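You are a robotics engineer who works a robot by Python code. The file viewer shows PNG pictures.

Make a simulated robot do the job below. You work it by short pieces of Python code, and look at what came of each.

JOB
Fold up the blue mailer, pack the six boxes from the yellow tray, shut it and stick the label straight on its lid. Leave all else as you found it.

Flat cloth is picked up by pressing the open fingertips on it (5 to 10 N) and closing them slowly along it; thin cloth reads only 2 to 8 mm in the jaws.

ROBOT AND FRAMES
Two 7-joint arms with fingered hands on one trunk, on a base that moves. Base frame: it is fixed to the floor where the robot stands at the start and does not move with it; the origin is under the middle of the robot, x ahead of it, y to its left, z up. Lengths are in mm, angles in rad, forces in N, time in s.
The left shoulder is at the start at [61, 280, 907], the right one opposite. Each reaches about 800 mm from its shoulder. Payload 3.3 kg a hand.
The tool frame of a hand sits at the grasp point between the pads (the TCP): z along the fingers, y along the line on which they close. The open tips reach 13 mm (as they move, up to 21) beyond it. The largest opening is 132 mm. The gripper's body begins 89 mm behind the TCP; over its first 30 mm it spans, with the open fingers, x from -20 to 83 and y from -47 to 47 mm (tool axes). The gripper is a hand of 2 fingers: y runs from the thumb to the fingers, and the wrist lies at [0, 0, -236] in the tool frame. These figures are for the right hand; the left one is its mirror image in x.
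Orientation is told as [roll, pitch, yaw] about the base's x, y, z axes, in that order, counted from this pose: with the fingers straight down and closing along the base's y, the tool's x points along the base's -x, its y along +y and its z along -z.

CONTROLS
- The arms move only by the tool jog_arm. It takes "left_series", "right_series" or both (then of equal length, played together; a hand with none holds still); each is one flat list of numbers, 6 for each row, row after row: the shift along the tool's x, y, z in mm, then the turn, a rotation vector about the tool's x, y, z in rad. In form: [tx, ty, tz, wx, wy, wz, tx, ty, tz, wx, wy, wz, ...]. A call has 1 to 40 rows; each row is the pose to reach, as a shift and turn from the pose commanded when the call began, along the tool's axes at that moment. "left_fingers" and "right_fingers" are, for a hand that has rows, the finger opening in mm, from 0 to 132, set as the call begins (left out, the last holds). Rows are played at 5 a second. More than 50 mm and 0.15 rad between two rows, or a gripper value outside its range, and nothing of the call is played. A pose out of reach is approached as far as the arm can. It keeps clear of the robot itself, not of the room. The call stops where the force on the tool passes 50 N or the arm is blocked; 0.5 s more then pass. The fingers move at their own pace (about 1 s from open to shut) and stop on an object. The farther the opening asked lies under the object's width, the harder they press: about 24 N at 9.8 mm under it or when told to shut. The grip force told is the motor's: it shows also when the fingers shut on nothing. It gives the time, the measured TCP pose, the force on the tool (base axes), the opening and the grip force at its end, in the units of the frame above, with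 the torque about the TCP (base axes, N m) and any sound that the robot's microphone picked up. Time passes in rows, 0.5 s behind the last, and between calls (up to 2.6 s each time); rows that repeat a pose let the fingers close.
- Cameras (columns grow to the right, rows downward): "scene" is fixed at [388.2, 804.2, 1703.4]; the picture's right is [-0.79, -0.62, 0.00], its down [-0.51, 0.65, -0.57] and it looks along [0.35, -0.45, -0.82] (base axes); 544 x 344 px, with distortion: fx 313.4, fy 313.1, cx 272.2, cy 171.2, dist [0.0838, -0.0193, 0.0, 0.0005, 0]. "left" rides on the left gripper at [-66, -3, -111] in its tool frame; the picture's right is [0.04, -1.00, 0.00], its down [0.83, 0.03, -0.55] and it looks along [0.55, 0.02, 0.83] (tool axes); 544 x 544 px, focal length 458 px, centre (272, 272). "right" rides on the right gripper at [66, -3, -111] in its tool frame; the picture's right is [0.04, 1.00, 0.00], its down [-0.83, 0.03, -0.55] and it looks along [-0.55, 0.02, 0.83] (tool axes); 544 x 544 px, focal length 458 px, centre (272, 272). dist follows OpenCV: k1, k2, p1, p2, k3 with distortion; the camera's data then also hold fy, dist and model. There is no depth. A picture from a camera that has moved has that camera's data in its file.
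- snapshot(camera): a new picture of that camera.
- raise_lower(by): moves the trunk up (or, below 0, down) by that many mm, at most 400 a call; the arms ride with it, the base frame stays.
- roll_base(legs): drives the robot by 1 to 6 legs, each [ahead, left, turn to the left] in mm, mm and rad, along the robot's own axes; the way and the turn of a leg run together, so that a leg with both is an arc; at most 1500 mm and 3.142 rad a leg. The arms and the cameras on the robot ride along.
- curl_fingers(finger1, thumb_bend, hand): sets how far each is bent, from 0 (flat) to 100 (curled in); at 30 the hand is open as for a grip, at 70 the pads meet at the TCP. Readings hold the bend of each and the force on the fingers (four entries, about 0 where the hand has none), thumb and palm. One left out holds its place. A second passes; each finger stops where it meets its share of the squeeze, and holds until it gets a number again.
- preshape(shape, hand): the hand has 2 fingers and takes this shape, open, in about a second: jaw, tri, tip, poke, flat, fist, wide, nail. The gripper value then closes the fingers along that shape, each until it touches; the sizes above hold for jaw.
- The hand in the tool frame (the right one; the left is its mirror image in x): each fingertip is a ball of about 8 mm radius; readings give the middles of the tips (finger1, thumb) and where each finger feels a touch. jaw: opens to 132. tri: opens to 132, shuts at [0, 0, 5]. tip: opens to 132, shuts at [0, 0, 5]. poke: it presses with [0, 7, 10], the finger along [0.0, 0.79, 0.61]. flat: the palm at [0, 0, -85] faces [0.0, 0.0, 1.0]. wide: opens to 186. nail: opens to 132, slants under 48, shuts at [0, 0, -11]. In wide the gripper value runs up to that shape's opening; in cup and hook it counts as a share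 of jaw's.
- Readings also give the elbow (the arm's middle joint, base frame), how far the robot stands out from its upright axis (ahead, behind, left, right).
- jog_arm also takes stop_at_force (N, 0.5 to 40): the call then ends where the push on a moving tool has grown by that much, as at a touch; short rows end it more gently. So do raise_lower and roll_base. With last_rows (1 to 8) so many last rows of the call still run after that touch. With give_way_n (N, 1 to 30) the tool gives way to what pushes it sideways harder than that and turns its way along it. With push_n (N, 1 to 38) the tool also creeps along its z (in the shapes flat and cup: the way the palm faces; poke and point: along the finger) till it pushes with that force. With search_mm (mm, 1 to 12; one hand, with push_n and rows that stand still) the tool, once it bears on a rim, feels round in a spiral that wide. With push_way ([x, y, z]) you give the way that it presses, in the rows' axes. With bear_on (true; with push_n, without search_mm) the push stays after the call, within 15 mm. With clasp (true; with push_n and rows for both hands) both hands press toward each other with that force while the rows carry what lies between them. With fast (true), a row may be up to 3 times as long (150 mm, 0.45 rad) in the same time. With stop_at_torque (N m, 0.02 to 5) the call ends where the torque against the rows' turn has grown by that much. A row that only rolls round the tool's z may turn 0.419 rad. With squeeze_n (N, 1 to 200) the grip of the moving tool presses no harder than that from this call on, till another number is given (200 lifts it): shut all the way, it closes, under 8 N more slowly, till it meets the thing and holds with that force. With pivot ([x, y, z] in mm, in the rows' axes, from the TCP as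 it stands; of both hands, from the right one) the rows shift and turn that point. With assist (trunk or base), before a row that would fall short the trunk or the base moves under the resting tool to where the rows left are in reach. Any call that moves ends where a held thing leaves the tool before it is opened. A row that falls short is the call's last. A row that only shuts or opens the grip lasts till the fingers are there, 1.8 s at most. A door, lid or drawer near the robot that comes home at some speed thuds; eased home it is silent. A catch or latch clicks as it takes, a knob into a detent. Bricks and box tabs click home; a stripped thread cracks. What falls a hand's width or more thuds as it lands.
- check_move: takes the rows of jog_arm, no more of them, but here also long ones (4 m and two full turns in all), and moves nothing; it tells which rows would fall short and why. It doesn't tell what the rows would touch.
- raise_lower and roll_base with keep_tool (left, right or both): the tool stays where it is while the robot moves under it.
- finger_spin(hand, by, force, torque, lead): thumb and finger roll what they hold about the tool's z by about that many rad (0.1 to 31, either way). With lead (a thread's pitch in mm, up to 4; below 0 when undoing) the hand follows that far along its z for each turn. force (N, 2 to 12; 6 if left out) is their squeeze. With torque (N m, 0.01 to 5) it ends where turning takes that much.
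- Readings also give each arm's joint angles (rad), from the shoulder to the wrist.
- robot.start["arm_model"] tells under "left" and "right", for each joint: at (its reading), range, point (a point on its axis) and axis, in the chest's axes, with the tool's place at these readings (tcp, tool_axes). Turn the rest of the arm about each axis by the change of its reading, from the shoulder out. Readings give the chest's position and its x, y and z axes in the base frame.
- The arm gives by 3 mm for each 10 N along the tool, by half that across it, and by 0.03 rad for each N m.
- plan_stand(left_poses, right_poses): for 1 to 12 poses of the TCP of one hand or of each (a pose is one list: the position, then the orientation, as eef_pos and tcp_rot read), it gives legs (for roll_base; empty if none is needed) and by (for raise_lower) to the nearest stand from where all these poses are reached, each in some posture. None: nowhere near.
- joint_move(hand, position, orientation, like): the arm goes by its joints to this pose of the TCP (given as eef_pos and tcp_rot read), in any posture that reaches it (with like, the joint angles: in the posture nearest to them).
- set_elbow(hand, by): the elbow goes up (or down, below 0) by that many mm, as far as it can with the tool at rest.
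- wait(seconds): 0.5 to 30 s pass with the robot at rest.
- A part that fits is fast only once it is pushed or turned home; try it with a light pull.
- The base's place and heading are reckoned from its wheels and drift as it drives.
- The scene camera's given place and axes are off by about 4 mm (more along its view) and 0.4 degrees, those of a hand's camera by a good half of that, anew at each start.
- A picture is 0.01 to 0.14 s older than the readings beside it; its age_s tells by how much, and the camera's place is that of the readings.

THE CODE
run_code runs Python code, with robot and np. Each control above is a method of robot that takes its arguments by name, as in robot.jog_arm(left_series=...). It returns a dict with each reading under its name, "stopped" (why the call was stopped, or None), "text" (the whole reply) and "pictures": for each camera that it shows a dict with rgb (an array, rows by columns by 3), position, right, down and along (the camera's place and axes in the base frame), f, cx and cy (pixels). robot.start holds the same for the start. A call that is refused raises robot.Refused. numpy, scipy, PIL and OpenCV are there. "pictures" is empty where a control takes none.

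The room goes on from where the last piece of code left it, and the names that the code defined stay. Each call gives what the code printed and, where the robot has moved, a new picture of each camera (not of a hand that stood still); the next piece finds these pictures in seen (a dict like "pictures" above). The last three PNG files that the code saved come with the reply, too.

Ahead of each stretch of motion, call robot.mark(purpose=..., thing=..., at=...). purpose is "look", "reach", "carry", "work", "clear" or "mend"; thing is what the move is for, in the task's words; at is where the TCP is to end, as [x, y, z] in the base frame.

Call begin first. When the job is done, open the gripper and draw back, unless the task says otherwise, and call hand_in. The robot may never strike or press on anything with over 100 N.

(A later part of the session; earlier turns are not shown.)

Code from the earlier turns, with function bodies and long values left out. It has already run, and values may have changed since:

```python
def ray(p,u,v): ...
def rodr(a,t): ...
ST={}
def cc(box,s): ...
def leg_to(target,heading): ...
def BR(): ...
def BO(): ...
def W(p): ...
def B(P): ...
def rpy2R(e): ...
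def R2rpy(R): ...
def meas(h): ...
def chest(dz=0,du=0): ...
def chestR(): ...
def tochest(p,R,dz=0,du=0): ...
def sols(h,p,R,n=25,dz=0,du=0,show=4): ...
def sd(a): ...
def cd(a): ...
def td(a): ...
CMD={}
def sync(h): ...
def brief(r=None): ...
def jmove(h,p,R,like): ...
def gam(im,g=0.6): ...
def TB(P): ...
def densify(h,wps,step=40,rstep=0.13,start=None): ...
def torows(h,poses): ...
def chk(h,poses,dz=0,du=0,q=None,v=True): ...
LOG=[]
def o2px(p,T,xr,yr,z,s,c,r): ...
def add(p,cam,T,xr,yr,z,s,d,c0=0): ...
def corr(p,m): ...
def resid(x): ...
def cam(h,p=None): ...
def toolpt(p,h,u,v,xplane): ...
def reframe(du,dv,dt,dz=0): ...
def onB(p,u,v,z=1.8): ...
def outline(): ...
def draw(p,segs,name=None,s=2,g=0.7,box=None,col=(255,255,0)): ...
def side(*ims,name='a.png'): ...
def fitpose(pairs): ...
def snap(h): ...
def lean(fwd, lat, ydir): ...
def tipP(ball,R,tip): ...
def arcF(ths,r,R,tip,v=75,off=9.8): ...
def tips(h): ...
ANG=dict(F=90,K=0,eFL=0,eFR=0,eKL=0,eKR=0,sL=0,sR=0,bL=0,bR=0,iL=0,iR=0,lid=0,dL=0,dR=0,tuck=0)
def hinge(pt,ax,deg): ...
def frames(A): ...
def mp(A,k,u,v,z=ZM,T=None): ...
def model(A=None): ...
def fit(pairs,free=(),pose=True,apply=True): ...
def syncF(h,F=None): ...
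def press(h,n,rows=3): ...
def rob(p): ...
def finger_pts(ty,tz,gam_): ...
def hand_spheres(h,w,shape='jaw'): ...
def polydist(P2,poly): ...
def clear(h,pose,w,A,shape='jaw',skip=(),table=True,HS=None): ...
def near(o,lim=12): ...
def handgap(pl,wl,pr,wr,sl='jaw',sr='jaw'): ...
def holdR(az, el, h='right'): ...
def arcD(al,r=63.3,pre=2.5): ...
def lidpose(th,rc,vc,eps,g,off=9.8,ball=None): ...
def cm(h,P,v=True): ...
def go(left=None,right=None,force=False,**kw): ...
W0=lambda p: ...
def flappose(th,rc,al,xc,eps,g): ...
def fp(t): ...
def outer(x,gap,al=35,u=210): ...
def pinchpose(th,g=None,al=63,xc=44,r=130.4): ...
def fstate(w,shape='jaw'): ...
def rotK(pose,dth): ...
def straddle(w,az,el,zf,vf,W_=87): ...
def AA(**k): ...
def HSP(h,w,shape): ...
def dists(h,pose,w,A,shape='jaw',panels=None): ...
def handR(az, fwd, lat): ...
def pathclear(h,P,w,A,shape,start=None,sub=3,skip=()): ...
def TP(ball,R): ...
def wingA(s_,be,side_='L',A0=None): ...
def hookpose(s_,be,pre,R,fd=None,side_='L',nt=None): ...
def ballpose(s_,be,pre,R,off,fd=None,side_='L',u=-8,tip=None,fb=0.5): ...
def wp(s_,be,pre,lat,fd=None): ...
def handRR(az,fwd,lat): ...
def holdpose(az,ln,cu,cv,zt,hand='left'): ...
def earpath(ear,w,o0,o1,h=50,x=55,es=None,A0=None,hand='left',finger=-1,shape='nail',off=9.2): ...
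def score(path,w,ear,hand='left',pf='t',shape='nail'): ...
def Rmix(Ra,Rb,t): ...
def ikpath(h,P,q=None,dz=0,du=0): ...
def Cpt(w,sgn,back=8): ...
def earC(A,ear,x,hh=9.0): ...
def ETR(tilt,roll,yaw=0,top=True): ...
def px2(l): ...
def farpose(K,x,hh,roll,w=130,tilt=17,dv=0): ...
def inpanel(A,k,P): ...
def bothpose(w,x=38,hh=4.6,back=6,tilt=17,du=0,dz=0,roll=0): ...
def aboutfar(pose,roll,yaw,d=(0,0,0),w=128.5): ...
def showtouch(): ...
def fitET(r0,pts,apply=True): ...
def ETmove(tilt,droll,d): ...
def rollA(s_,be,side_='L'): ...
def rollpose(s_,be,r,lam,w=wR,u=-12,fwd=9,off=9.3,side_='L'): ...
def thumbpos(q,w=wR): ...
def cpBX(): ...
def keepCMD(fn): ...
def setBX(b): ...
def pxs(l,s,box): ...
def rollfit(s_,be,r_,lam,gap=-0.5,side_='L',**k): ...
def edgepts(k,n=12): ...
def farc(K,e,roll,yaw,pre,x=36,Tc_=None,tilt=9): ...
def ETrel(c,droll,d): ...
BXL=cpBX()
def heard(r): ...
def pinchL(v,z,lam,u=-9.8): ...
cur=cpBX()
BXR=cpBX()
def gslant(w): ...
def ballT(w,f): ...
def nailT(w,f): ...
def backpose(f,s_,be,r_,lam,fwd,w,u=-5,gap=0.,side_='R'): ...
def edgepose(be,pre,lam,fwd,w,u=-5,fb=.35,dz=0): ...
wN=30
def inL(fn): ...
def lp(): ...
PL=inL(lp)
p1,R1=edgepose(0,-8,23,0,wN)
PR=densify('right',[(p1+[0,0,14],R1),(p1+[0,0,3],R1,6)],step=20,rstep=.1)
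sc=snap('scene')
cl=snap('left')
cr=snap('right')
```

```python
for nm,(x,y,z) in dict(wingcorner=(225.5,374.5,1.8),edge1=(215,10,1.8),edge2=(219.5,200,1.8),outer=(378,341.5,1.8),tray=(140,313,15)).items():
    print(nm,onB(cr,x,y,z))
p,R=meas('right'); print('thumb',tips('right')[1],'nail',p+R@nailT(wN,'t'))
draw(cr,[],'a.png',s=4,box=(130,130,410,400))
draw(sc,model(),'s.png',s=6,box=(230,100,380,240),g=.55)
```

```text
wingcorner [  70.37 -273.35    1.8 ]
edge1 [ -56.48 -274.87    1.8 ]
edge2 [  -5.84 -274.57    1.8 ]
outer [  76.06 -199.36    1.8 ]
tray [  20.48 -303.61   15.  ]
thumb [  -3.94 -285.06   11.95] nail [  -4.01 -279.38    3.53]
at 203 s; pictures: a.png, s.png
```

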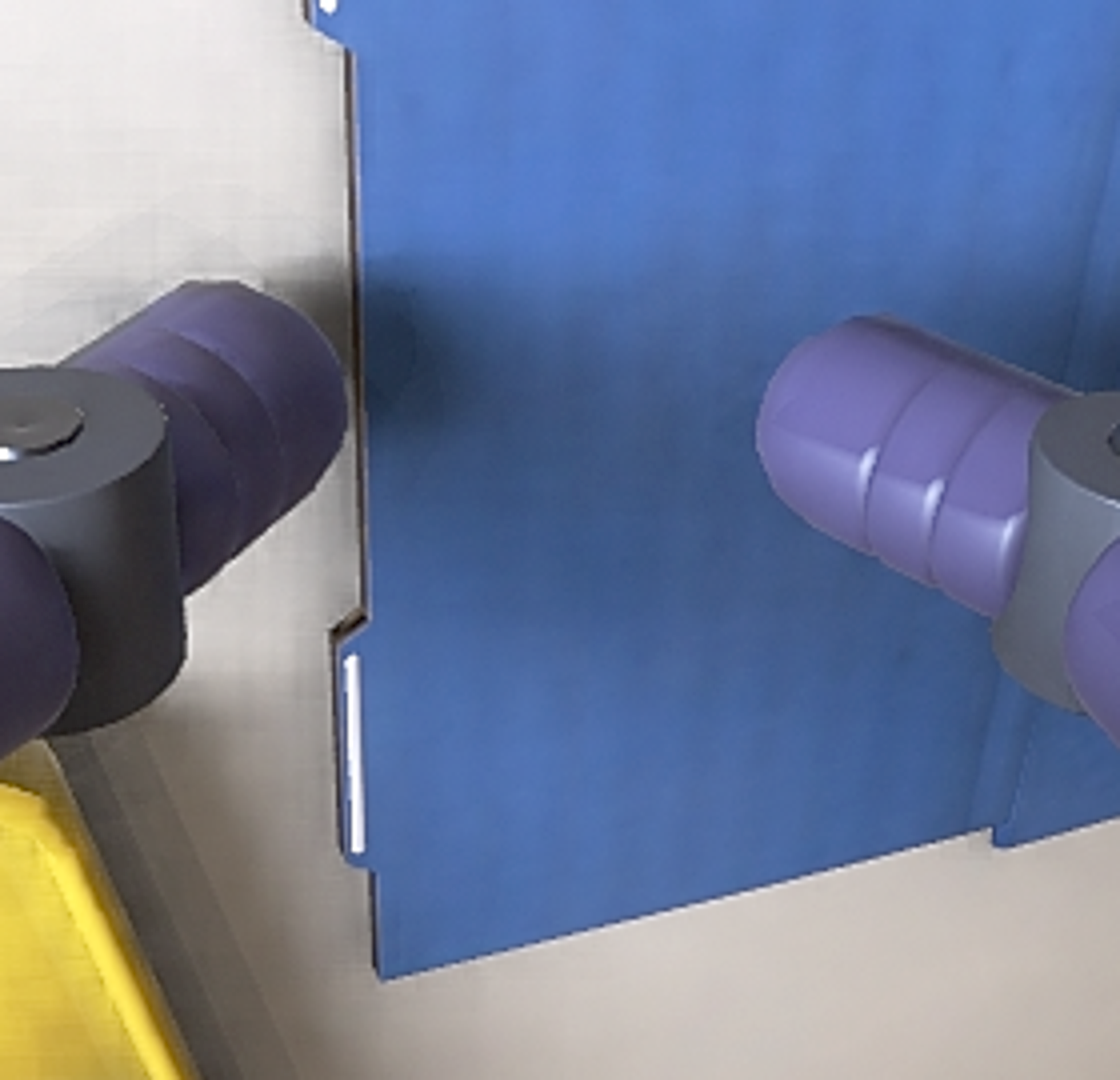

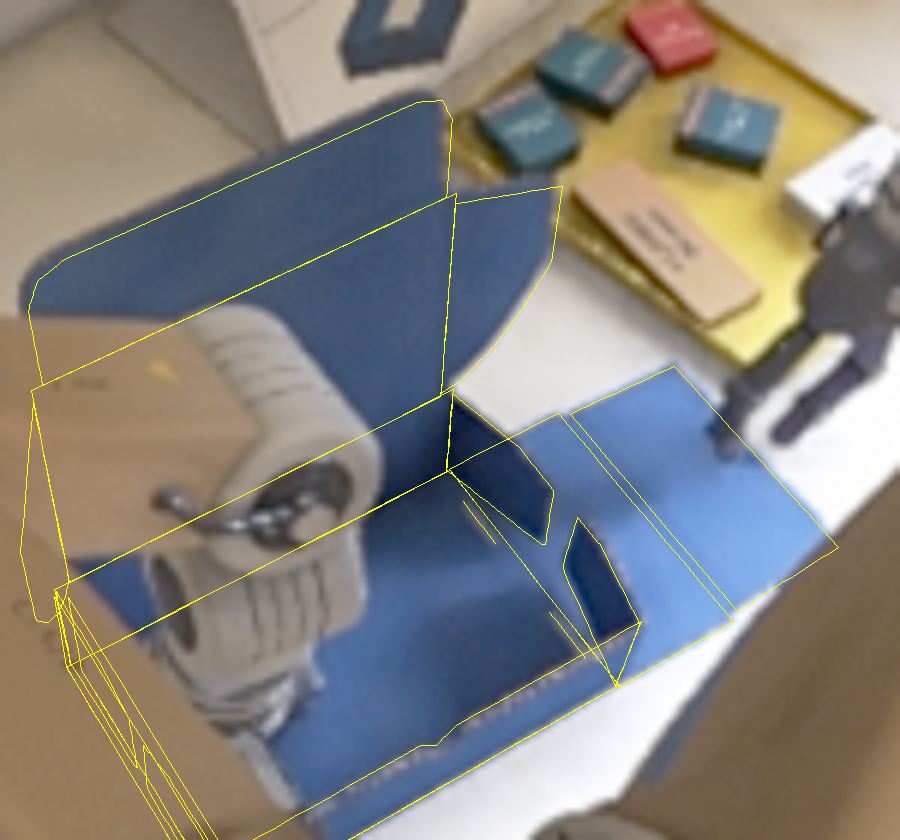

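```python
reframe(-0.5,-4,0); BXR=cpBX()
pl,Rl=CMD['left']; pr,Rr=CMD['right']
robot.mark(purpose='work',thing='right side wall of the blue mailer',at=W(edgepose(0,5,23,0,wN)[0]).tolist())
r=go(left=[(pl+[0,0,-4.5],Rl)],right=[(pr+[0,0,-4.2],Rr)])
z0=CMD['right'][0][2]
P=[]
for pre in(-2,1,3.5,5.5):
    p,R=edgepose(0,pre,23,0,wN); p[2]=z0; P.append((p,R))
r=go(right=P,push_n=3,down=True)
p,R=meas('right'); print('thumb',tips('right')[1],'nail',p+R@nailT(wN,'t'))
cr=snap('right'); draw(cr,model(),'a.png',s=3,box=(130,100,430,400))
```

```text
left  p [-12.26 103.53  17.9 ] z [0.16, 0.06, -0.99] y [0.02, -1.0, -0.06] F [-1.53  1.98 23.3 ] w 85.0 g 0.1 ff [23.4, 0.1, 0.0, 0.0, 0.0, 0.0]
      q [1.58, 0.06, -2.2, 1.94, -1.04, -0.37, 1.65] tips [[-0.7, 50.0, 3.6], [0.9, -54.3, 4.7]] jaw [44.0, 43.0]
right p [  -3.55 -261.4    20.9 ] z [0.0, 0.39, -0.92] y [-0.0, 0.92, 0.39] F [ 0.2  -0.78  1.3 ] w 30.2 g 0.0 ff [0.0, 0.0, 0.1, 0.1, 1.2, 0.0]
      q [1.14, 1.11, -1.82, 2.23, -0.74, -0.37, 1.05] tips [[0.1, 23.7, 5.4], [-0.1, -23.1, 4.8]] jaw [61.0, 61.0]
t 203.4 stopped None ['left_touch: [[-4.5, 52.7, 13.4], -]', 'right_touch: [-, [2.0, -25.6, 15.0]]', "left joints allow a turn about the tool's z of: [4.712, -1.396]", "right joints allow a turn about the tool's z of: [1.92, -4.014]"]
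left  p [-13.59 104.19  18.9 ] z [0.16, 0.05, -0.99] y [0.01, -1.0, -0.05] F [-3.34  5.78 25.7 ] w 88.6 g 0.1 ff [25.4, 0.0, 0.0, 0.0, 0.0, 0.0]
      q [1.59, 0.06, -2.2, 1.94, -1.04, -0.37, 1.64] tips [[-0.4, 51.9, 6.1], [0.9, -54.3, 4.7]] jaw [44.0, 43.0]
right p [  -4.42 -253.69   20.9 ] z [0.0, 0.39, -0.92] y [-0.01, 0.92, 0.39] F [ 0.84 -1.6   4.8 ] w 30.5 g 0.1 ff [0.0, 0.1, 0.1, 0.0, 4.9, 0.1]
      q [1.14, 1.08, -1.81, 2.23, -0.76, -0.39, 1.08] tips [[0.1, 23.7, 5.4], [0.4, -23.2, 4.0]] jaw [61.0, 61.0]
t 204.4 stopped None ['left_touch: [[-5.1, 54.3, 14.3], -]', 'right_touch: [-, [0.8, -25.0, 13.4]]', "right joints allow a turn about the tool's z of: [1.92, -4.014]"]
thumb [  -4.69 -273.49    8.16] nail [  -4.29 -267.45   -0.99]
at 204 s; pictures: scene, right, a.png
```

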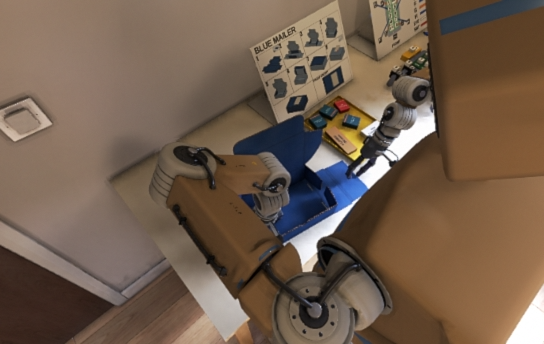

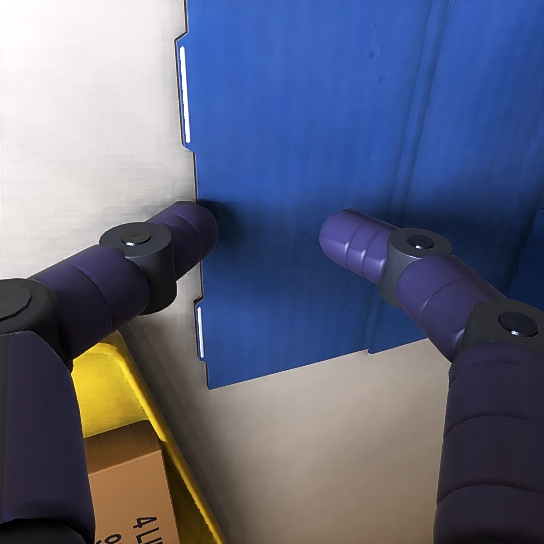

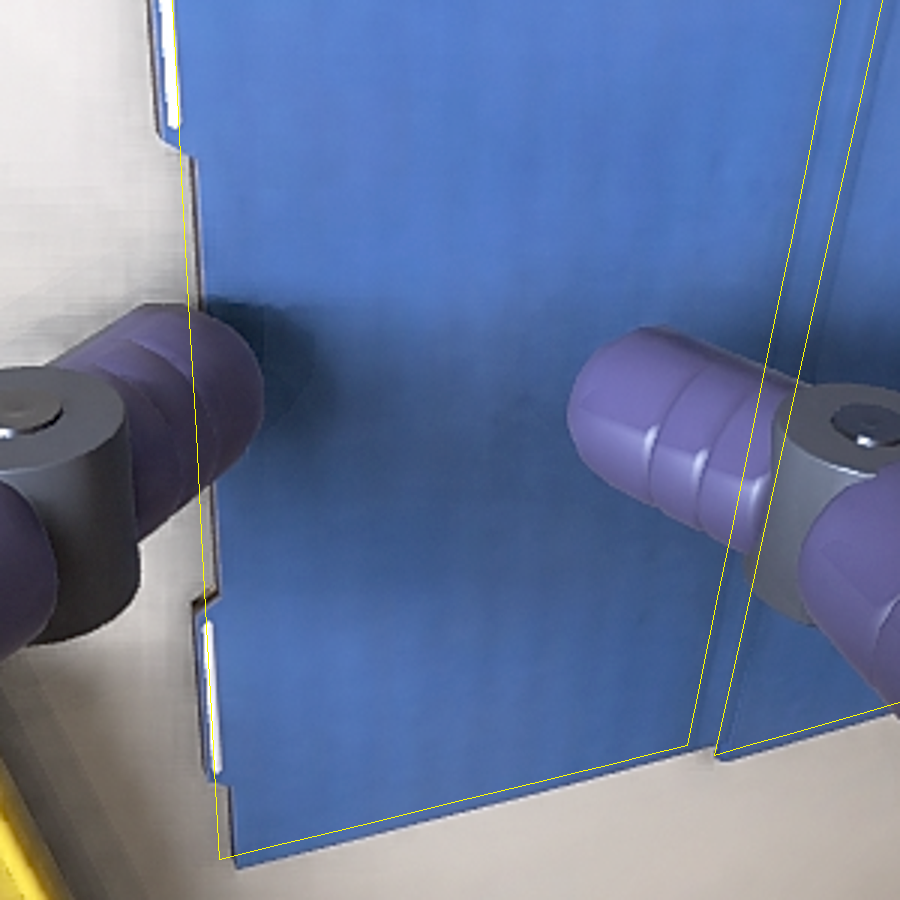

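```python
for i,r in enumerate(LOG):
    for h in('left','right'):
        t=r.get(h+'_touch')
        if not t: continue
        R=rpy2R(r[h+'_tcp_rot']); F=R.T@np.array(r[h+'_force'])
        for k in(0,1):
            if t[k] is None: continue
            b=np.array(r[h+'_fingertips'][k]); o=np.array(t[k])-b; s=-1 if k==0 else 1
            d=np.hypot(o[1],o[2]); ff=r[h+'_finger forces'][0 if k==0 else 4]
            if d<12.5 and abs(b[1])<36 and o[2]>3:
                print(i,h[0],'it'[k],r[h+'_shape'],'ball',b[1:],'ang %.0f d %.1f x %.1f'%(np.degrees(np.arctan2(s*o[1],o[2])),d,o[0]),'f',ff,'Fdir %.0f'%np.degrees(np.arctan2(-s*F[1],-F[2])))
```

```text
3 r i jaw ball [7.4 5. ] ang 15 d 8.6 x 4.2 f 17.1 Fdir 24
4 r t jaw ball [-30.8   4. ] ang -25 d 5.5 x 3.8 f 40.5 Fdir 13
5 r t jaw ball [-21.2   4. ] ang -24 d 10.7 x 4.9 f 0.6 Fdir -126
6 r i jaw ball [22.1  4.9] ang 6 d 9.3 x 5.0 f 4.6 Fdir 5
6 r t jaw ball [-21.2   3.7] ang -14 d 10.4 x 4.5 f 10.8 Fdir -5
7 r i jaw ball [22.1  4.9] ang 8 d 8.9 x 5.6 f 0.7 Fdir 2
7 r t jaw ball [-22.2   4.4] ang -13 d 10.1 x 5.0 f 13.3 Fdir -2
8 r t jaw ball [-22.2   4.4] ang -16 d 10.1 x 5.3 f 12.3 Fdir 12
9 r i jaw ball [21.5  4.7] ang 5 d 8.6 x 5.0 f 8.6 Fdir -3
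9 r t jaw ball [-22.2   4.4] ang -17 d 8.7 x 5.3 f 18.8 Fdir 3
10 r i jaw ball [21.5  4.7] ang 8 d 9.6 x 5.4 f 8.6 Fdir -0
10 r t jaw ball [-22.1   5.2] ang -6 d 8.3 x 5.6 f 20.5 Fdir 0
11 r i jaw ball [21.5  4.7] ang 4 d 10.1 x 5.3 f 7.8 Fdir 2
11 r t jaw ball [-22.1   5.2] ang -22 d 9.1 x 5.3 f 21.4 Fdir -2
12 r i jaw ball [22.6  5.9] ang 11 d 9.2 x 5.4 f 10.8 Fdir -1
12 r t jaw ball [-22.1   5. ] ang -13 d 9.2 x 5.8 f 17.6 Fdir 1
13 r i jaw ball [22.5  5. ] ang 2 d 9.9 x 5.0 f 5.0 Fdir 6
13 r t jaw ball [-20.8   3.4] ang -21 d 10.2 x 5.3 f 7.3 Fdir -6
14 r i jaw ball [23.9  4.6] ang 10 d 9.2 x 4.3 f 9.6 Fdir 7
14 r t jaw ball [-20.2   4.2] ang -16 d 10.5 x 3.7 f 19.0 Fdir -7
15 r i jaw ball [20.2  3.9] ang 6 d 9.8 x 4.4 f 3.2 Fdir 6
15 r t jaw ball [-20.2   4.2] ang -16 d 10.2 x 4.6 f 24.8 Fdir -6
16 r i jaw ball [22.9  6.1] ang 7 d 8.4 x 5.7 f 12.5 Fdir -3
16 r t jaw ball [-23.2   4.9] ang -11 d 9.0 x 4.0 f 14.5 Fdir 3
19 r i jaw ball [15.1  5. ] ang 7 d 8.8 x 4.1 f 9.6 Fdir -1
19 r t jaw ball [-15.6   4.1] ang -10 d 10.5 x 5.2 f 17.0 Fdir 1
20 l t nail ball [-32. -11.] ang 39 d 8.7 x 0.7 f 4.8 Fdir 38
20 r i jaw ball [15.1  5. ] ang 8 d 9.3 x 4.5 f 6.2 Fdir -2
20 r t jaw ball [-15.6   5.9] ang -6 d 8.7 x 6.3 f 28.0 Fdir 2
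21 l t nail ball [-32.4  -9.8] ang 39 d 9.1 x -1.0 f 11.0 Fdir 73
21 r i jaw ball [14.   5.2] ang 4 d 8.1 x 5.4 f 11.0 Fdir 0
21 r t jaw ball [-16.1   4.8] ang -9 d 9.8 x 4.1 f 23.7 Fdir -0
22 l t nail ball [-27.2 -13.5] ang 37 d 10.1 x -5.5 f 6.8 Fdir 62
22 r i jaw ball [14.4  5.2] ang 2 d 9.4 x 5.3 f 12.8 Fdir -3
22 r t jaw ball [-15.1   4. ] ang -9 d 9.9 x 4.2 f 21.0 Fdir 3
23 r i jaw ball [14.4  5.2] ang 9 d 8.7 x 3.9 f 16.3 Fdir -0
23 r t jaw ball [-15.1   4. ] ang -8 d 9.9 x 5.5 f 17.3 Fdir 0
24 r i jaw ball [14.4  5.2] ang -1 d 10.2 x 6.0 f 14.5 Fdir -4
24 r t jaw ball [-15.3   5.3] ang -11 d 8.6 x 4.5 f 20.0 Fdir 4
25 r i jaw ball [14.4  5.2] ang -1 d 8.8 x 4.7 f 13.8 Fdir -5
25 r t jaw ball [-14.3   3.4] ang -14 d 10.9 x 5.2 f 20.1 Fdir 5
26 r i jaw ball [13.8  5.4] ang 9 d 8.6 x 5.4 f 13.4 Fdir -14
26 r t jaw ball [-17.2   4.4] ang -12 d 10.4 x 5.2 f 19.9 Fdir 14
27 r i jaw ball [15.   4.8] ang 5 d 9.0 x 4.1 f 14.9 Fdir -18
27 r t jaw ball [-15.    5.2] ang -15 d 8.1 x 4.8 f 18.7 Fdir 18
28 r i jaw ball [15.   4.8] ang 15 d 9.4 x 4.8 f 20.0 Fdir -12
28 r t jaw ball [-16.7   5.2] ang -6 d 8.7 x 4.8 f 13.2 Fdir 12
29 l i nail ball [  2.6 -12.9] ang 47 d 9.9 x 3.5 f 12.4 Fdir -39
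29 r i jaw ball [15.   4.8] ang 7 d 9.5 x 4.9 f 17.0 Fdir -17
29 r t jaw ball [-16.4   3.5] ang -6 d 10.1 x 4.1 f 15.7 Fdir 17
30 l i nail ball [  2.4 -11.9] ang 60 d 7.7 x -0.3 f 11.4 Fdir -152
30 r i jaw ball [15.   4.8] ang 9 d 9.0 x 4.5 f 16.9 Fdir -12
30 r t jaw ball [-15.6   4. ] ang -10 d 10.3 x 5.6 f 16.4 Fdir 12
31 l i nail ball [  2.6 -12.7] ang 56 d 7.2 x 3.1 f 14.0 Fdir -14
31 r i jaw ball [16.5  5.4] ang 15 d 8.8 x 4.8 f 18.4 Fdir -13
31 r t jaw ball [-14.7   3.6] ang -10 d 10.3 x 4.9 f 14.5 Fdir 13
32 l i nail ball [  0.7 -13.6] ang 51 d 6.2 x 1.3 f 11.5 Fdir -101
32 r i jaw ball [16.5  5.4] ang 17 d 8.8 x 5.5 f 19.1 Fdir -11
32 r t jaw ball [-14.7   3.6] ang -8 d 10.6 x 4.9 f 14.0 Fdir 11
33 r i jaw ball [14.8  5.8] ang 8 d 9.1 x 5.1 f 20.3 Fdir -8
33 r t jaw ball [-16.2   5. ] ang -9 d 8.6 x 4.4 f 12.9 Fdir 8
34 r i jaw ball [14.7  5.7] ang 4 d 8.4 x 4.5 f 17.7 Fdir -8
34 r t jaw ball [-16.7   4.5] ang -1 d 9.6 x 4.3 f 14.2 Fdir 8
35 r i jaw ball [14.8  5. ] ang 4 d 10.0 x 5.0 f 17.9 Fdir -7
35 r t jaw ball [-15.9   4.8] ang -12 d 9.8 x 4.7 f 14.6 Fdir 7
36 l t nail ball [-29.3 -11.8] ang 34 d 9.3 x 4.9 f 0.6 Fdir 41
36 r i jaw ball [14.6  5.7] ang 5 d 8.4 x 5.8 f 16.4 Fdir -7
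36 r t jaw ball [-14.8   5.2] ang -10 d 8.9 x 5.3 f 15.5 Fdir 7
37 l t nail ball [-30.8  -9.4] ang 37 d 9.1 x 4.2 f 0.5 Fdir -56
37 r i jaw ball [14.6  5.7] ang 5 d 7.7 x 5.4 f 16.3 Fdir -8
37 r t jaw ball [-14.8   5.2] ang -14 d 9.2 x 5.4 f 15.7 Fdir 8
38 r i jaw ball [14.6  5.7] ang 5 d 8.8 x 5.4 f 15.8 Fdir -4
38 r t jaw ball [-14.8   5.2] ang -20 d 9.2 x 5.1 f 16.9 Fdir 4
39 r i jaw ball [14.6  5.7] ang 8 d 8.5 x 5.8 f 16.2 Fdir -6
39 r t jaw ball [-14.8   5.2] ang -10 d 9.4 x 4.9 f 16.2 Fdir 6
40 r i jaw ball [14.6  5.7] ang 1 d 8.6 x 5.5 f 16.1 Fdir -5
40 r t jaw ball [-14.9   4.6] ang -18 d 9.9 x 4.2 f 16.0 Fdir 5
41 r i jaw ball [14.6  5.7] ang 10 d 8.4 x 5.7 f 16.1 Fdir -4
41 r t jaw ball [-14.9   4.6] ang -15 d 9.8 x 4.9 f 16.7 Fdir 4
42 r i jaw ball [16.3  4.6] ang 13 d 9.8 x 5.5 f 14.5 Fdir -6
42 r t jaw ball [-14.2   5. ] ang -17 d 9.1 x 4.3 f 18.1 Fdir 6
43 l t nail ball [-31.8 -11.6] ang 34 d 8.6 x 0.3 f 5.0 Fdir 48
43 r i jaw ball [15.2  4.6] ang 11 d 10.1 x 5.7 f 14.9 Fdir -6
43 r t jaw ball [-16.    4.4] ang -11 d 10.0 x 5.1 f 18.3 Fdir 6
44 l t nail ball [-33.8 -10.3] ang 38 d 10.1 x -1.0 f 8.3 Fdir 85
44 r i jaw ball [15.2  4.6] ang 3 d 9.6 x 5.7 f 14.6 Fdir -4
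44 r t jaw ball [-15.3   4.8] ang -9 d 8.8 x 5.2 f 18.3 Fdir 4
45 r i jaw ball [15.2  4.6] ang 11 d 9.7 x 4.8 f 14.7 Fdir -6
45 r t jaw ball [-15.3   4.8] ang -13 d 9.2 x 5.0 f 17.3 Fdir 6
46 r i jaw ball [15.2  4.6] ang 5 d 9.5 x 4.6 f 14.0 Fdir -6
46 r t jaw ball [-15.3   4.8] ang -10 d 9.3 x 4.6 f 18.5 Fdir 6
47 l t nail ball [-32.4 -10.9] ang 51 d 6.3 x -0.1 f 2.9 Fdir 57
47 r i jaw ball [15.2  4.6] ang 9 d 10.2 x 4.7 f 14.2 Fdir -6
47 r t jaw ball [-15.3   4.8] ang -8 d 9.8 x 5.2 f 18.5 Fdir 6
48 l t nail ball [-30.8 -12.1] ang 31 d 8.0 x 0.0 f 9.2 Fdir 56
48 r i jaw ball [15.2  4.6] ang 8 d 9.6 x 5.6 f 15.6 Fdir -7
48 r t jaw ball [-15.4   5.3] ang -19 d 8.8 x 4.5 f 17.5 Fdir 7
49 l t nail ball [-30.1 -11. ] ang 38 d 8.6 x 0.7 f 1.5 Fdir 69
49 r i jaw ball [15.2  4.6] ang 8 d 9.2 x 5.3 f 14.3 Fdir -6
49 r t jaw ball [-15.1   5.1] ang -14 d 8.9 x 5.5 f 18.2 Fdir 6
50 l t nail ball [-29.5 -10. ] ang 27 d 9.7 x 0.2 f 1.8 Fdir 49
50 r i jaw ball [15.2  4.6] ang 5 d 9.9 x 5.4 f 15.8 Fdir -6
50 r t jaw ball [-15.1   5.1] ang -13 d 9.1 x 5.3 f 16.6 Fdir 6
51 r i jaw ball [15.2  4.6] ang 8 d 9.9 x 5.6 f 14.7 Fdir -6
51 r t jaw ball [-15.1   5.1] ang -12 d 9.5 x 6.1 f 17.7 Fdir 6
52 r i jaw ball [15.2  4.6] ang 10 d 10.0 x 5.4 f 14.3 Fdir -6
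52 r t jaw ball [-15.1   5.1] ang -14 d 9.2 x 4.8 f 18.0 Fdir 6
53 r i jaw ball [15.2  4.6] ang 11 d 10.1 x 5.0 f 13.8 Fdir -7
53 r t jaw ball [-15.9   4.9] ang -13 d 8.5 x 4.9 f 17.9 Fdir 7
56 r t jaw ball [-25.1   3.8] ang -14 d 10.0 x -5.1 f 0.6 Fdir -3
59 r t jaw ball [-29.2   5.1] ang -20 d 9.0 x 4.2 f 0.6 Fdir -79
70 l i jaw ball [28.3  5.1] ang -50 d 8.1 x -1.7 f 7.0 Fdir -19
73 l i jaw ball [27.9  5.6] ang -0 d 8.3 x -5.3 f 3.1 Fdir -19
74 l i jaw ball [31.2  5.2] ang 1 d 10.1 x -5.3 f 2.4 Fdir -22
75 l i jaw ball [31.6  6.4] ang 5 d 9.2 x -5.8 f 2.3 Fdir -5
76 l i jaw ball [29.6  5.1] ang 5 d 8.5 x -4.6 f 1.9 Fdir 26
81 l i jaw ball [7.7 0.7] ang 34 d 6.4 x -0.8 f 25.8 Fdir -11
82 l i jaw ball [7.7 0.7] ang 31 d 6.2 x -1.1 f 25.9 Fdir -11
84 r t jaw ball [-23.1   4.8] ang -14 d 10.5 x 2.1 f 1.2 Fdir 8
85 r t jaw ball [-23.2   4. ] ang -11 d 9.6 x 0.4 f 4.9 Fdir -4
at 204 s; pictures: none, as the robot has not moved
```

```python
def nailT(w,f):
    a=(6+(30-w)*.15) if f=='i' else (-14+(30-w)*.25); s=1 if f=='i' else -1
    return ballT(w,f)+9.8*np.array([0,-s*sd(a),cd(a)])
for nm,(x,y,z) in dict(wingcorner=(130+236/3,100+868/3,1.8),edge1=(130+198/3,100+170/3,1.8),edge2=(130+219/3,100+560/3,1.8),outer=(130+721/3,100+762/3,1.8)).items():
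    print(nm,onB(cr,x-.5,y-.5,z-1))
p,R=meas('right'); print('nail',p+R@nailT(wN,'t'))
for fwd in (0,-6,-10):
    seq=[edgepose(0,-4,50,0,wN),edgepose(38,4.6,50,0,wN)]+[backpose('t',s,b,r_,l,fwd,wN) for s,b,r_,l in[(0,18,58,48),(20,24,56,46),(45,26,54,45),(70,28,50,48),(90,32,46,52),(90,46,34,54),(90,46,18,54)]]
    P=densify('right',seq); print(fwd,ikpath('right',P)[:2],[float(ikpath('right',densify('right',seq[:k+1]))[2][-1][3].round(2)) for k in range(len(seq))])
q=edgepose(0,-4,50,0,wN); print(near(clear('right',q,wN,ANG),40))
S,nm=hand_spheres('right',wN); Pq=S[:,:3]@q[1].T+q[0]
m=(Pq[:,0]+S[:,3]>12); print([(nm[i],np.round(Pq[i]).tolist(),S[i,3]) for i in np.where(m)[0] if Pq[i,2]-S[i,3]<70][::3])
cm('right',densify('right',[edgepose(0,-4,50,0,wN),edgepose(38,4.6,50,0,wN)]))
```

```text
wingcorner [  72.64 -268.43    0.8 ]
edge1 [ -21.45 -268.98    0.8 ]
edge2 [  22.98 -268.75    0.8 ]
outer [  79.17 -192.2     0.8 ]
nail [  -4.26 -271.66   -2.48]
0 (0.12, 0.0) [1.99, 2.15, 2.05, 2.24, 2.38, 2.4, 2.33, 2.29, 2.27]
-6 (0.18, 0.0) [1.99, 2.15, 1.99, 2.17, 2.31, 2.33, 2.27, 2.23, 2.21]
-10 (0.23, 0.0) [1.99, 2.15, 1.94, 2.13, 2.26, 2.28, 2.23, 2.19, 2.17]
{'table': (-1.3, 'tmid'), 'iR': (3.3, 'ttip')}
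[('palm', [-5.0, -369.0, 78.0], np.float64(21.0))]
check right : every row is in reach
at 204 s; pictures: scene
```

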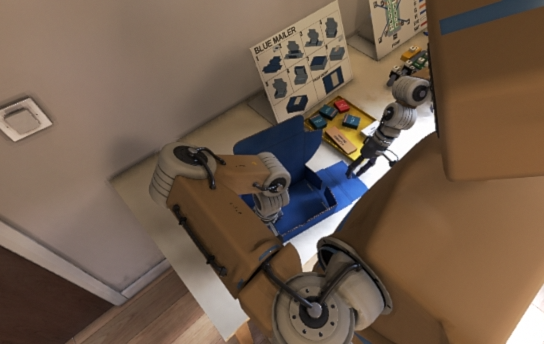

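```python
pw=np.array(ST['right_eef_pos']); Rw=rpy2R(ST['right_tcp_rot'])
def intool(c,x,y,x0):
    o,d=ray(c,x,y); o=Rw.T@(o-pw); d=Rw.T@d; return o+d*(x0-o[0])/d[0]
for nm,xy in dict(tDIP=(131,237),tPIP=(-3,296),iDIP=(420,243),iPIP=(517,322)).items():
    print(nm,[np.round(intool(cr,*xy,x0),1).tolist() for x0 in(8,10,12)])
print(finger_pts(-23.3,5,40),finger_pts(23.3,5,40))
draw(cr,[],'a.png',s=2,g=.5)
```

```text
tDIP [[8.0, -33.2, -17.5], [10.0, -32.0, -20.9], [12.0, -30.9, -24.4]]
tPIP [[8.0, -52.2, -41.4], [10.0, -50.4, -44.0], [12.0, -48.5, -46.5]]
iDIP [[8.0, 35.3, -15.5], [10.0, 33.9, -19.0], [12.0, 32.5, -22.5]]
iPIP [[8.0, 46.0, -44.3], [10.0, 44.2, -46.7], [12.0, 42.4, -49.2]]
[array([  0. , -23.3,   5. ]), array([  0.  , -36.8 , -11.09]), array([  0.  , -46.3 , -43.73]), array([  0., -30., -91.])] [array([ 0. , 23.3,  5. ]), array([  0.  ,  36.8 , -11.09]), array([  0.  ,  46.3 , -43.73]), array([  0.,  30., -91.])]
at 204 s; pictures: a.png
```

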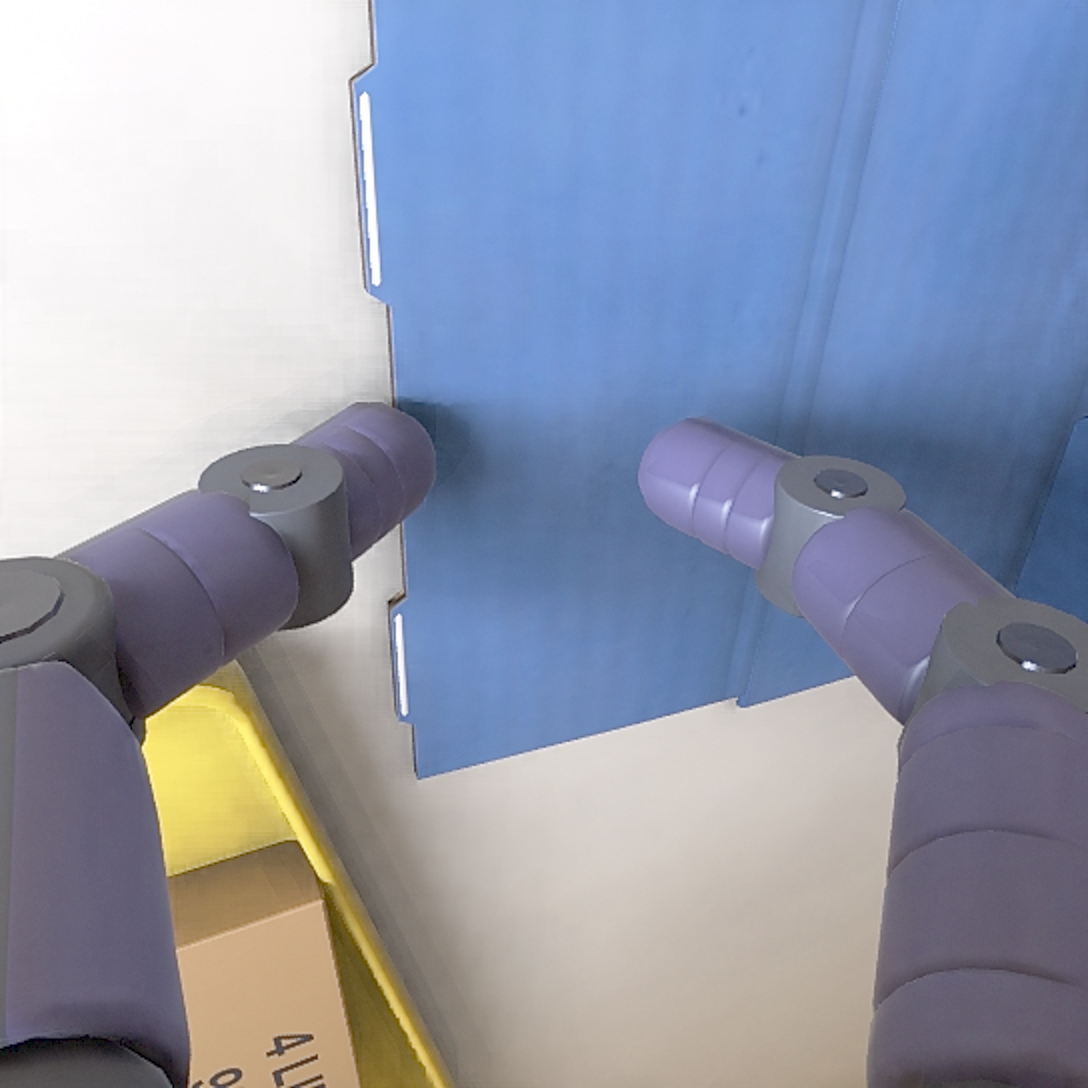

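```python
reframe(2.2,1.6,0); BXR=cpBX()
syncF('right'); p,R=CMD['right']; n0=p+R@nailT(wN,'t'); print(n0)
LAM=49; P=[]
for lam,v in((29.5,-274),(36,-274),(42.5,-274),(49,-273),(49,-270.5),(49,-268),(49,-265.5)):
    R=handRR(0,0,-lam); P.append((np.array([-6,v,n0[2]+0.5])-R@nailT(wN,'t'),R))
r=go(right=P,push_n=3,down=True)
p,R=meas('right'); print('thumb',tips('right')[1],'nail',p+R@nailT(wN,'t'), 'touch',[None if t is None else p+R@np.array(t) for t in ST['right_touch']])
cr=snap('right'); draw(cr,model(),'a.png',s=3,box=(130,100,430,400))
```

```text
[  -6.59 -272.72   -3.89]
left  p [-14.5  104.49  18.2 ] z [0.16, 0.06, -0.99] y [0.02, -1.0, -0.06] F [-2.39  8.3  24.4 ] w 87.9 g 0.1 ff [24.3, 0.0, 0.0, 0.0, 0.0, 0.0]
      q [1.59, 0.07, -2.2, 1.94, -1.04, -0.37, 1.63] tips [[0.0, 51.9, 5.4], [0.9, -54.3, 4.7]] jaw [43.0, 43.0]
right p [  -6.73 -262.42   27.4 ] z [0.0, 0.75, -0.66] y [0.01, 0.66, 0.75] F [-0.37 -7.56  8.5 ] w 31.4 g 0.1 ff [0.1, 0.0, 0.1, 0.1, 12.0, 0.0]
      q [0.88, 1.31, -1.82, 2.02, -0.22, 0.17, 0.62] tips [[0.1, 23.7, 5.4], [0.1, -24.0, 4.4]] jaw [61.0, 61.0]
t 206.3 stopped None ['left_touch: [[-5.5, 54.9, 13.5], -]', 'right_touch: [-, [0.2, -24.8, 13.0]]', "right joints allow a turn about the tool's z of: [2.269, -3.665]"]
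thumb [  -6.98 -274.95    6.47] nail [  -6.86 -268.46   -1.46] touch [None, array([  -7.06, -269.02,    0.19])]
at 206 s; pictures: scene, right, a.png
```

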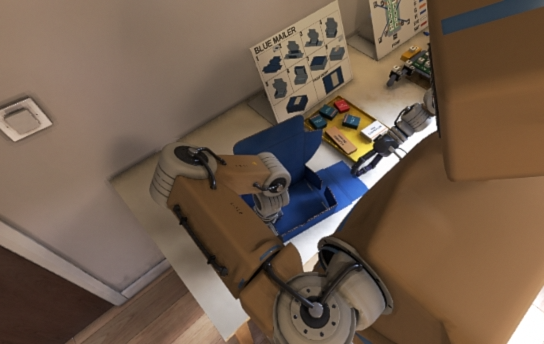

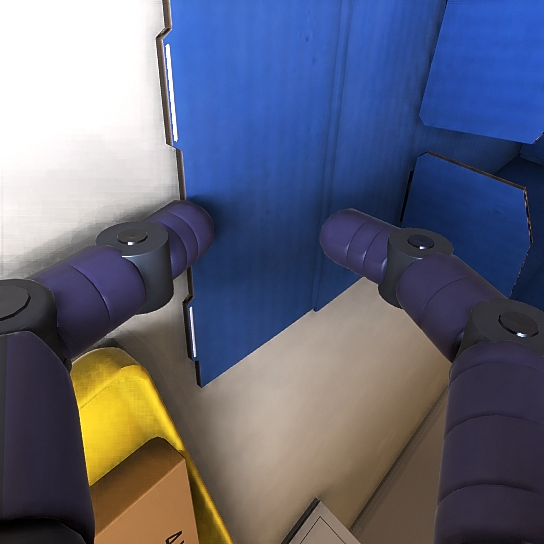

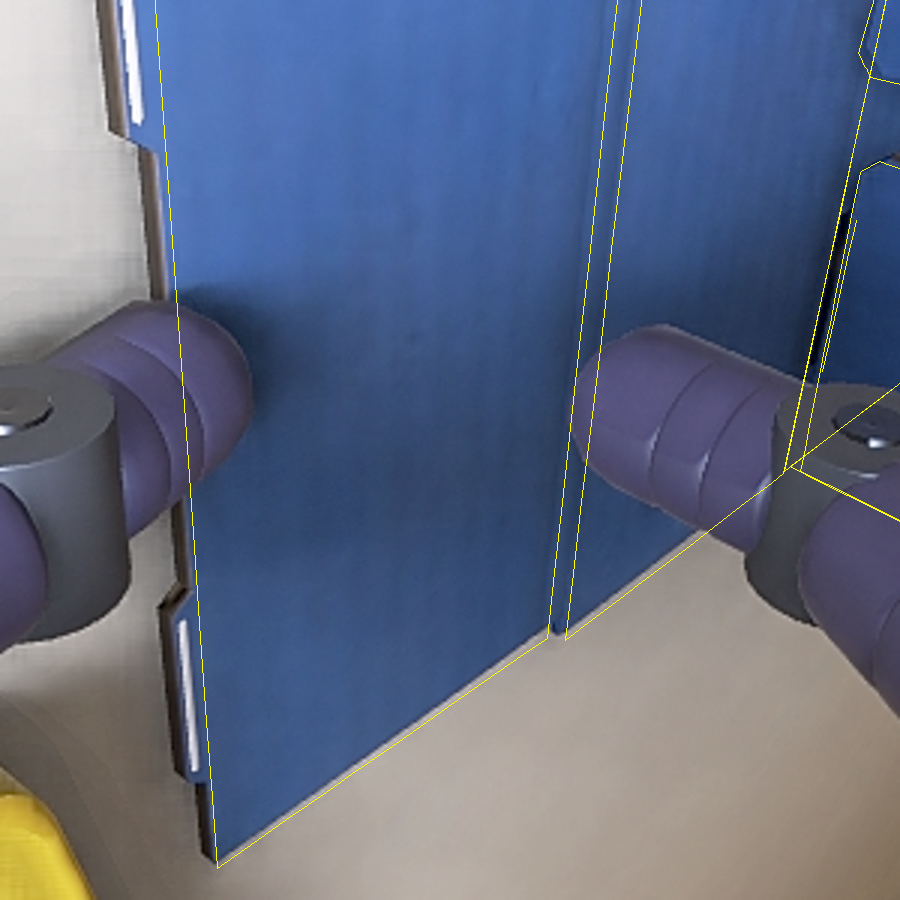

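```python
syncF('right')
P=[edgepose(b,pre,LAM,0,wN,u=-6.5,dz=-1.0) for b,pre in((0.5,5.5),(3,5.8),(7,5.8),(12,5.6),(18,5.4),(25,5.2),(32,5.2),(39,5.2),(44,5.2))]
r=go(right=P)
p,R=meas('right'); print('thumb',tips('right')[1],'nail',p+R@nailT(wN,'t'), 'touch',[None if t is None else p+R@np.array(t) for t in ST.get('right_touch') or []])
cr=snap('right'); draw(cr,model(AA(bR=44*.35,iR=44*.65)),'a.png',s=2)
```

```text
left  p [-14.14 105.49  18.8 ] z [0.16, 0.06, -0.99] y [0.02, -1.0, -0.06] F [-2.44  9.25 26.2 ] w 90.0 g 0.2 ff [25.6, 0.0, 0.0, 0.1, 0.1, 0.1]
      q [1.59, 0.07, -2.2, 1.94, -1.04, -0.37, 1.63] tips [[-0.4, 53.5, 4.6], [0.9, -54.3, 4.7]] jaw [43.0, 43.0]
right p [  -6.37 -241.66   77.8 ] z [0.0, 0.75, -0.66] y [-0.0, 0.66, 0.75] F [ 0.18 -5.94  3.6 ] w 27.9 g 0.0 ff [0.1, 0.0, 0.0, 0.0, 6.9, 0.0]
      q [0.97, 1.37, -1.74, 2.2, -0.35, 0.09, 0.73] tips [[0.1, 23.7, 5.4], [0.5, -18.2, 3.2]] jaw [61.0, 63.0]
t 208.5 stopped None ['left_touch: [[-4.6, 56.3, 13.9], -]', 'right_touch: [-, [3.3, -19.3, 13.0]]', "right joints allow a turn about the tool's z of: [2.269, -3.665]"]
thumb [  -6.84 -251.27   62.01] nail [  -6.32 -247.7    48.94] touch [None, array([  -9.63, -244.63,   54.71])]
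at 209 s; pictures: scene, right, a.png
```

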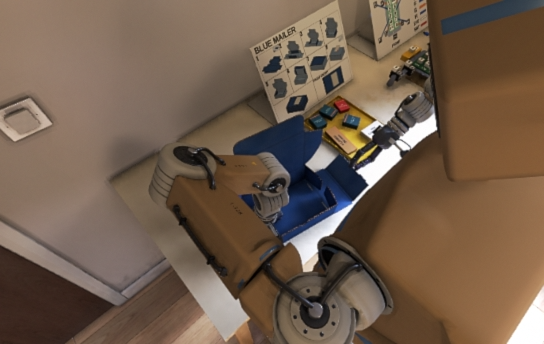

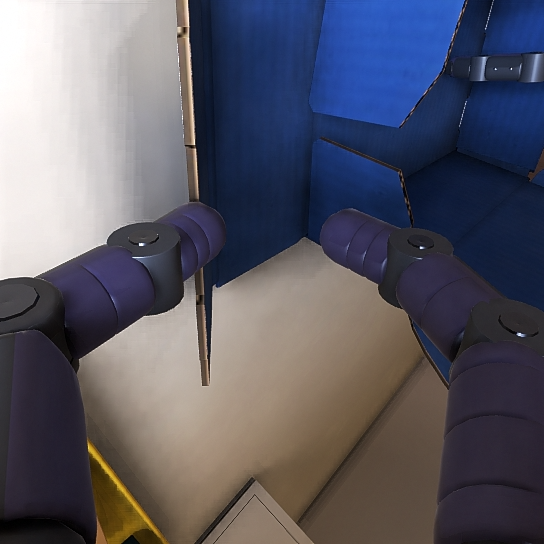

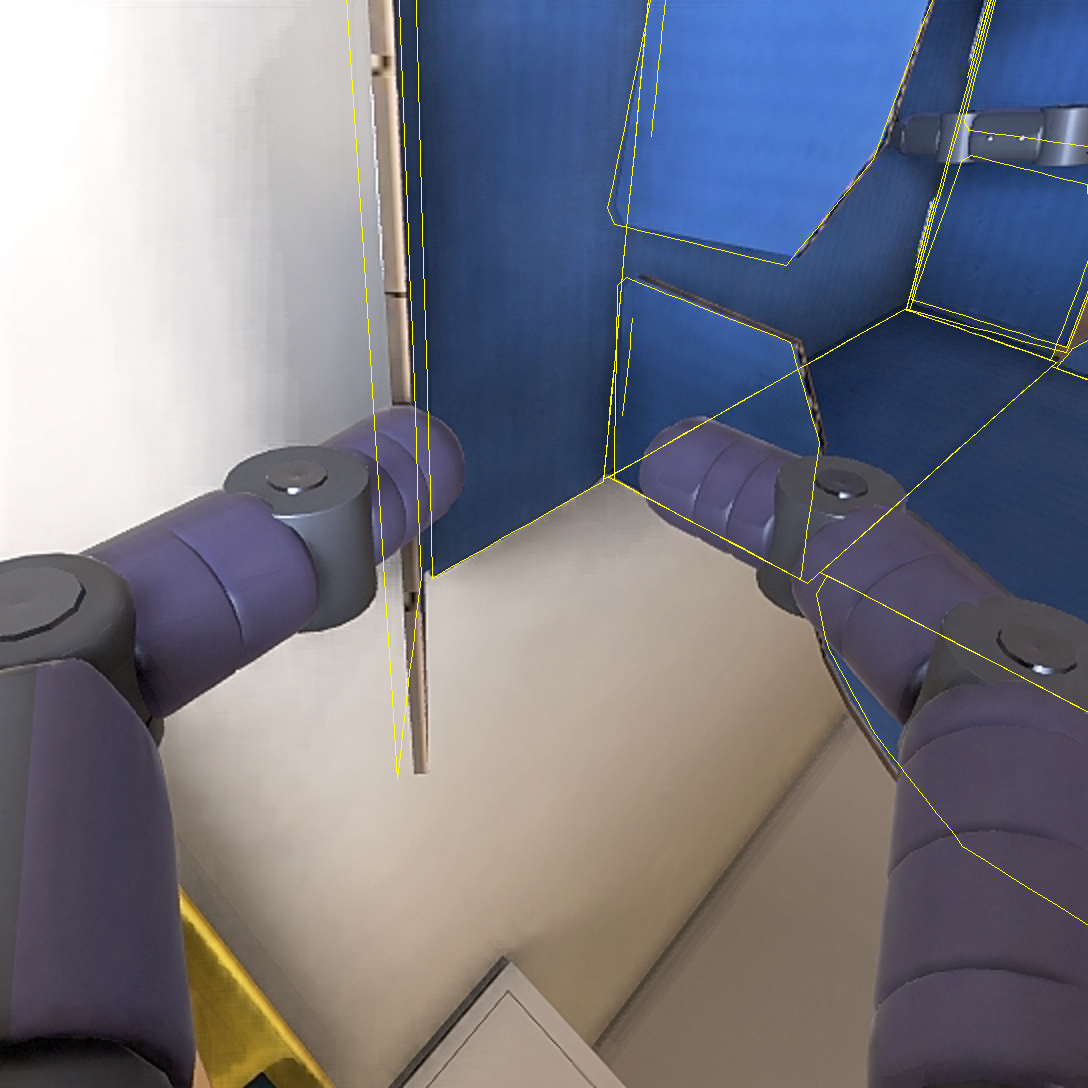

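```python
R49=handRR(0,0,-LAM); bp=lambda v,z,R=R49,u=-6.5: (np.array([u,v,z])-R@ballT(wN,'t'),R)
P=[edgepose(b,pre,LAM,0,wN,u=-6.5,dz=-1.0) for b,pre in((36,2.5),(27,-2))]+[bp(-279,25),bp(-276,12),bp(-266,9.8),bp(-256,10.5)]
for q in P: print(q[0]+q[1]@ballT(wN,'t'))
r=go(right=P)
print('thumb',tips('right')[1])
cr=snap('right'); draw(cr,model(AA(bR=20*.35,iR=20*.65)),'a.png',s=2)
```

```text
[  -6.5  -261.05   49.68]
[  -6.5  -270.89   41.42]
[  -6.5 -279.    25. ]
[  -6.5 -276.    12. ]
[  -6.5 -266.     9.8]
[  -6.5 -256.    10.5]
!! right off target by [ 2.95 -9.6  -0.77]
left  p [-14.29 104.79  18.  ] z [0.16, 0.06, -0.99] y [0.02, -1.0, -0.06] F [-0.69  9.18 26.8 ] w 90.0 g 0.0 ff [25.8, 0.0, 0.0, 0.0, 0.0, 0.0]
      q [1.59, 0.08, -2.2, 1.94, -1.03, -0.37, 1.63] tips [[-0.3, 51.9, 5.4], [0.9, -54.3, 4.7]] jaw [43.0, 43.0]
right p [  -3.55 -254.08   30.6 ] z [0.0, 0.74, -0.67] y [0.0, 0.67, 0.74] F [  0.16 -21.52   6.5 ] w 35.0 g 0.0 ff [0.1, 0.1, 0.0, 0.0, 24.2, 0.1]
      q [0.87, 1.29, -1.77, 2.05, -0.26, 0.11, 0.64] tips [[0.1, 23.7, 5.4], [-0.3, -27.7, 5.0]] jaw [61.0, 58.0]
t 210.7 stopped None ['left_touch: [[-3.9, 55.0, 14.8], -]', 'right_touch: [-, [-0.6, -25.8, 9.8]]', "right joints allow a turn about the tool's z of: [2.269, -3.665]"]
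thumb [  -3.28 -269.07    6.77]
at 211 s; pictures: scene, right, a.png
```

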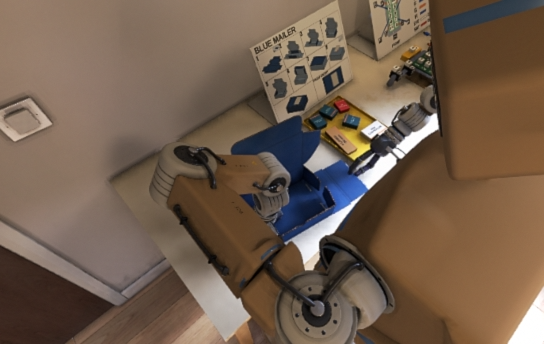

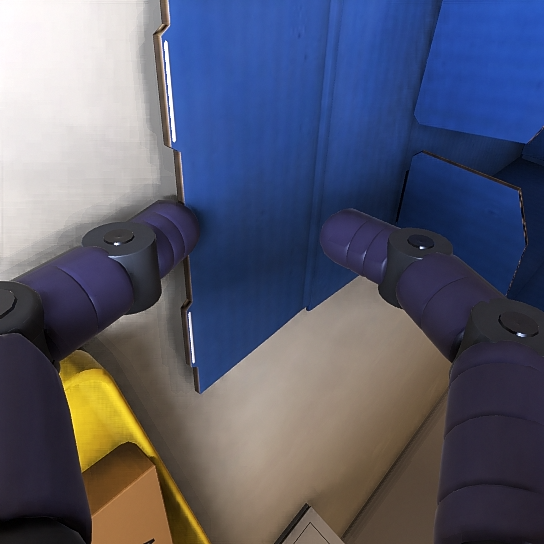

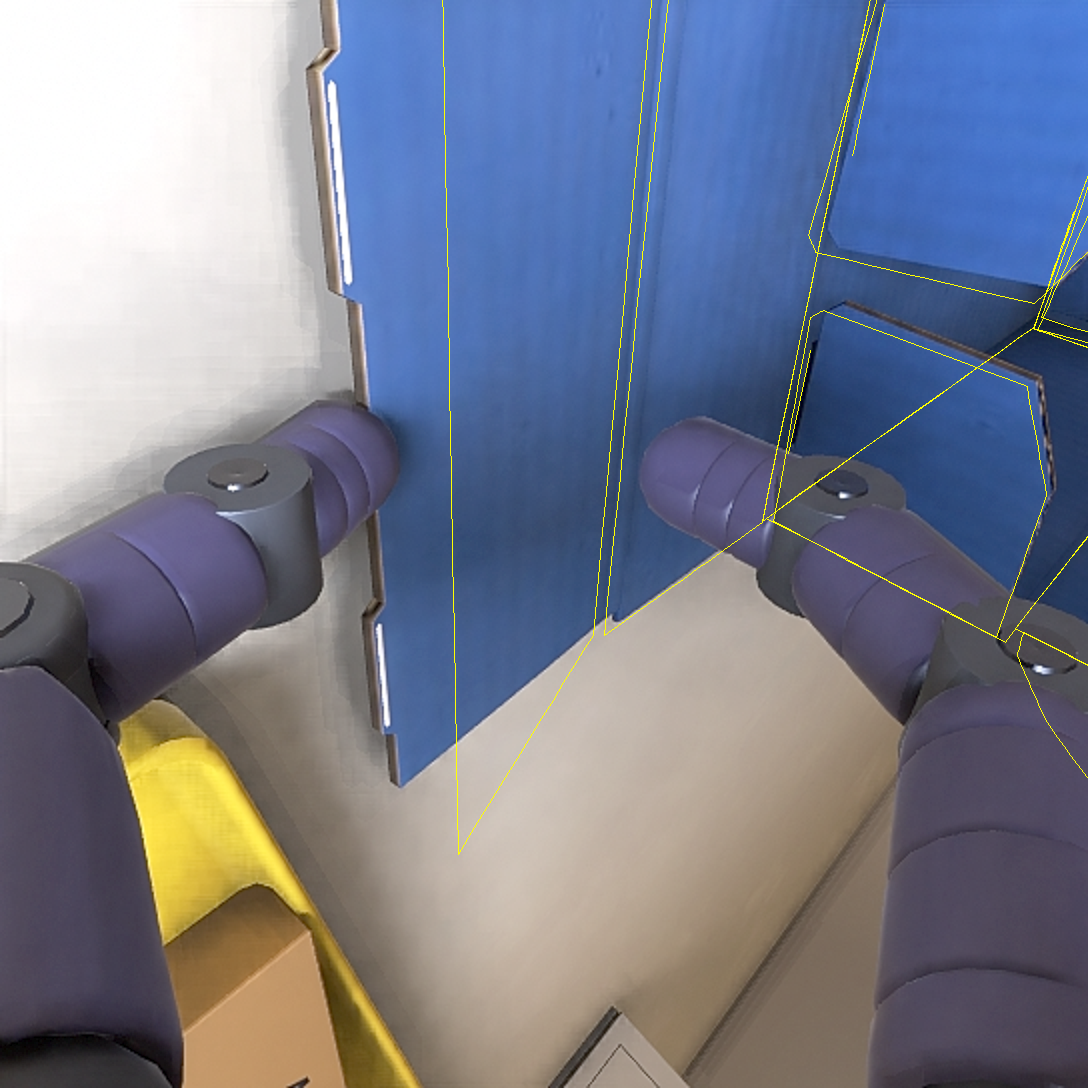

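```python
draw(cr,[],'a.png',s=4,box=(140,200,420,420),g=.6)
for nm,(x,y,z) in dict(outer=(308.5,310.5,1.8),wingcorner=(200.5,392.5,1.8),wc4=(200.5,392.5,4),wc6=(200.5,392.5,6),edge1=(181,160,1.8),e4=(181,160,4),e6=(181,160,6)).items():
    print(nm,onB(cr,x,y,z))
p,R=meas('right'); print('touch',p+R@np.array(ST['right_touch'][1]),'cmd ball',CMD['right'][0]+CMD['right'][1]@ballT(wN,'t'))
cl=snap('left'); draw(cl,model(),'l.png',s=1)
```

```text
outer [  74.39 -190.01    1.8 ]
wingcorner [  77.36 -259.16    1.8 ]
wc4 [  74.24 -260.84    4.  ]
wc6 [  71.4  -262.36    6.  ]
edge1 [ -19.69 -260.48    1.8 ]
e4 [ -20.71 -262.13    4.  ]
e6 [ -21.63 -263.63    6.  ]
touch [  -2.95 -264.24    4.94] cmd ball [  -6.5 -256.    10.5]
at 211 s; pictures: a.png, l.png
```

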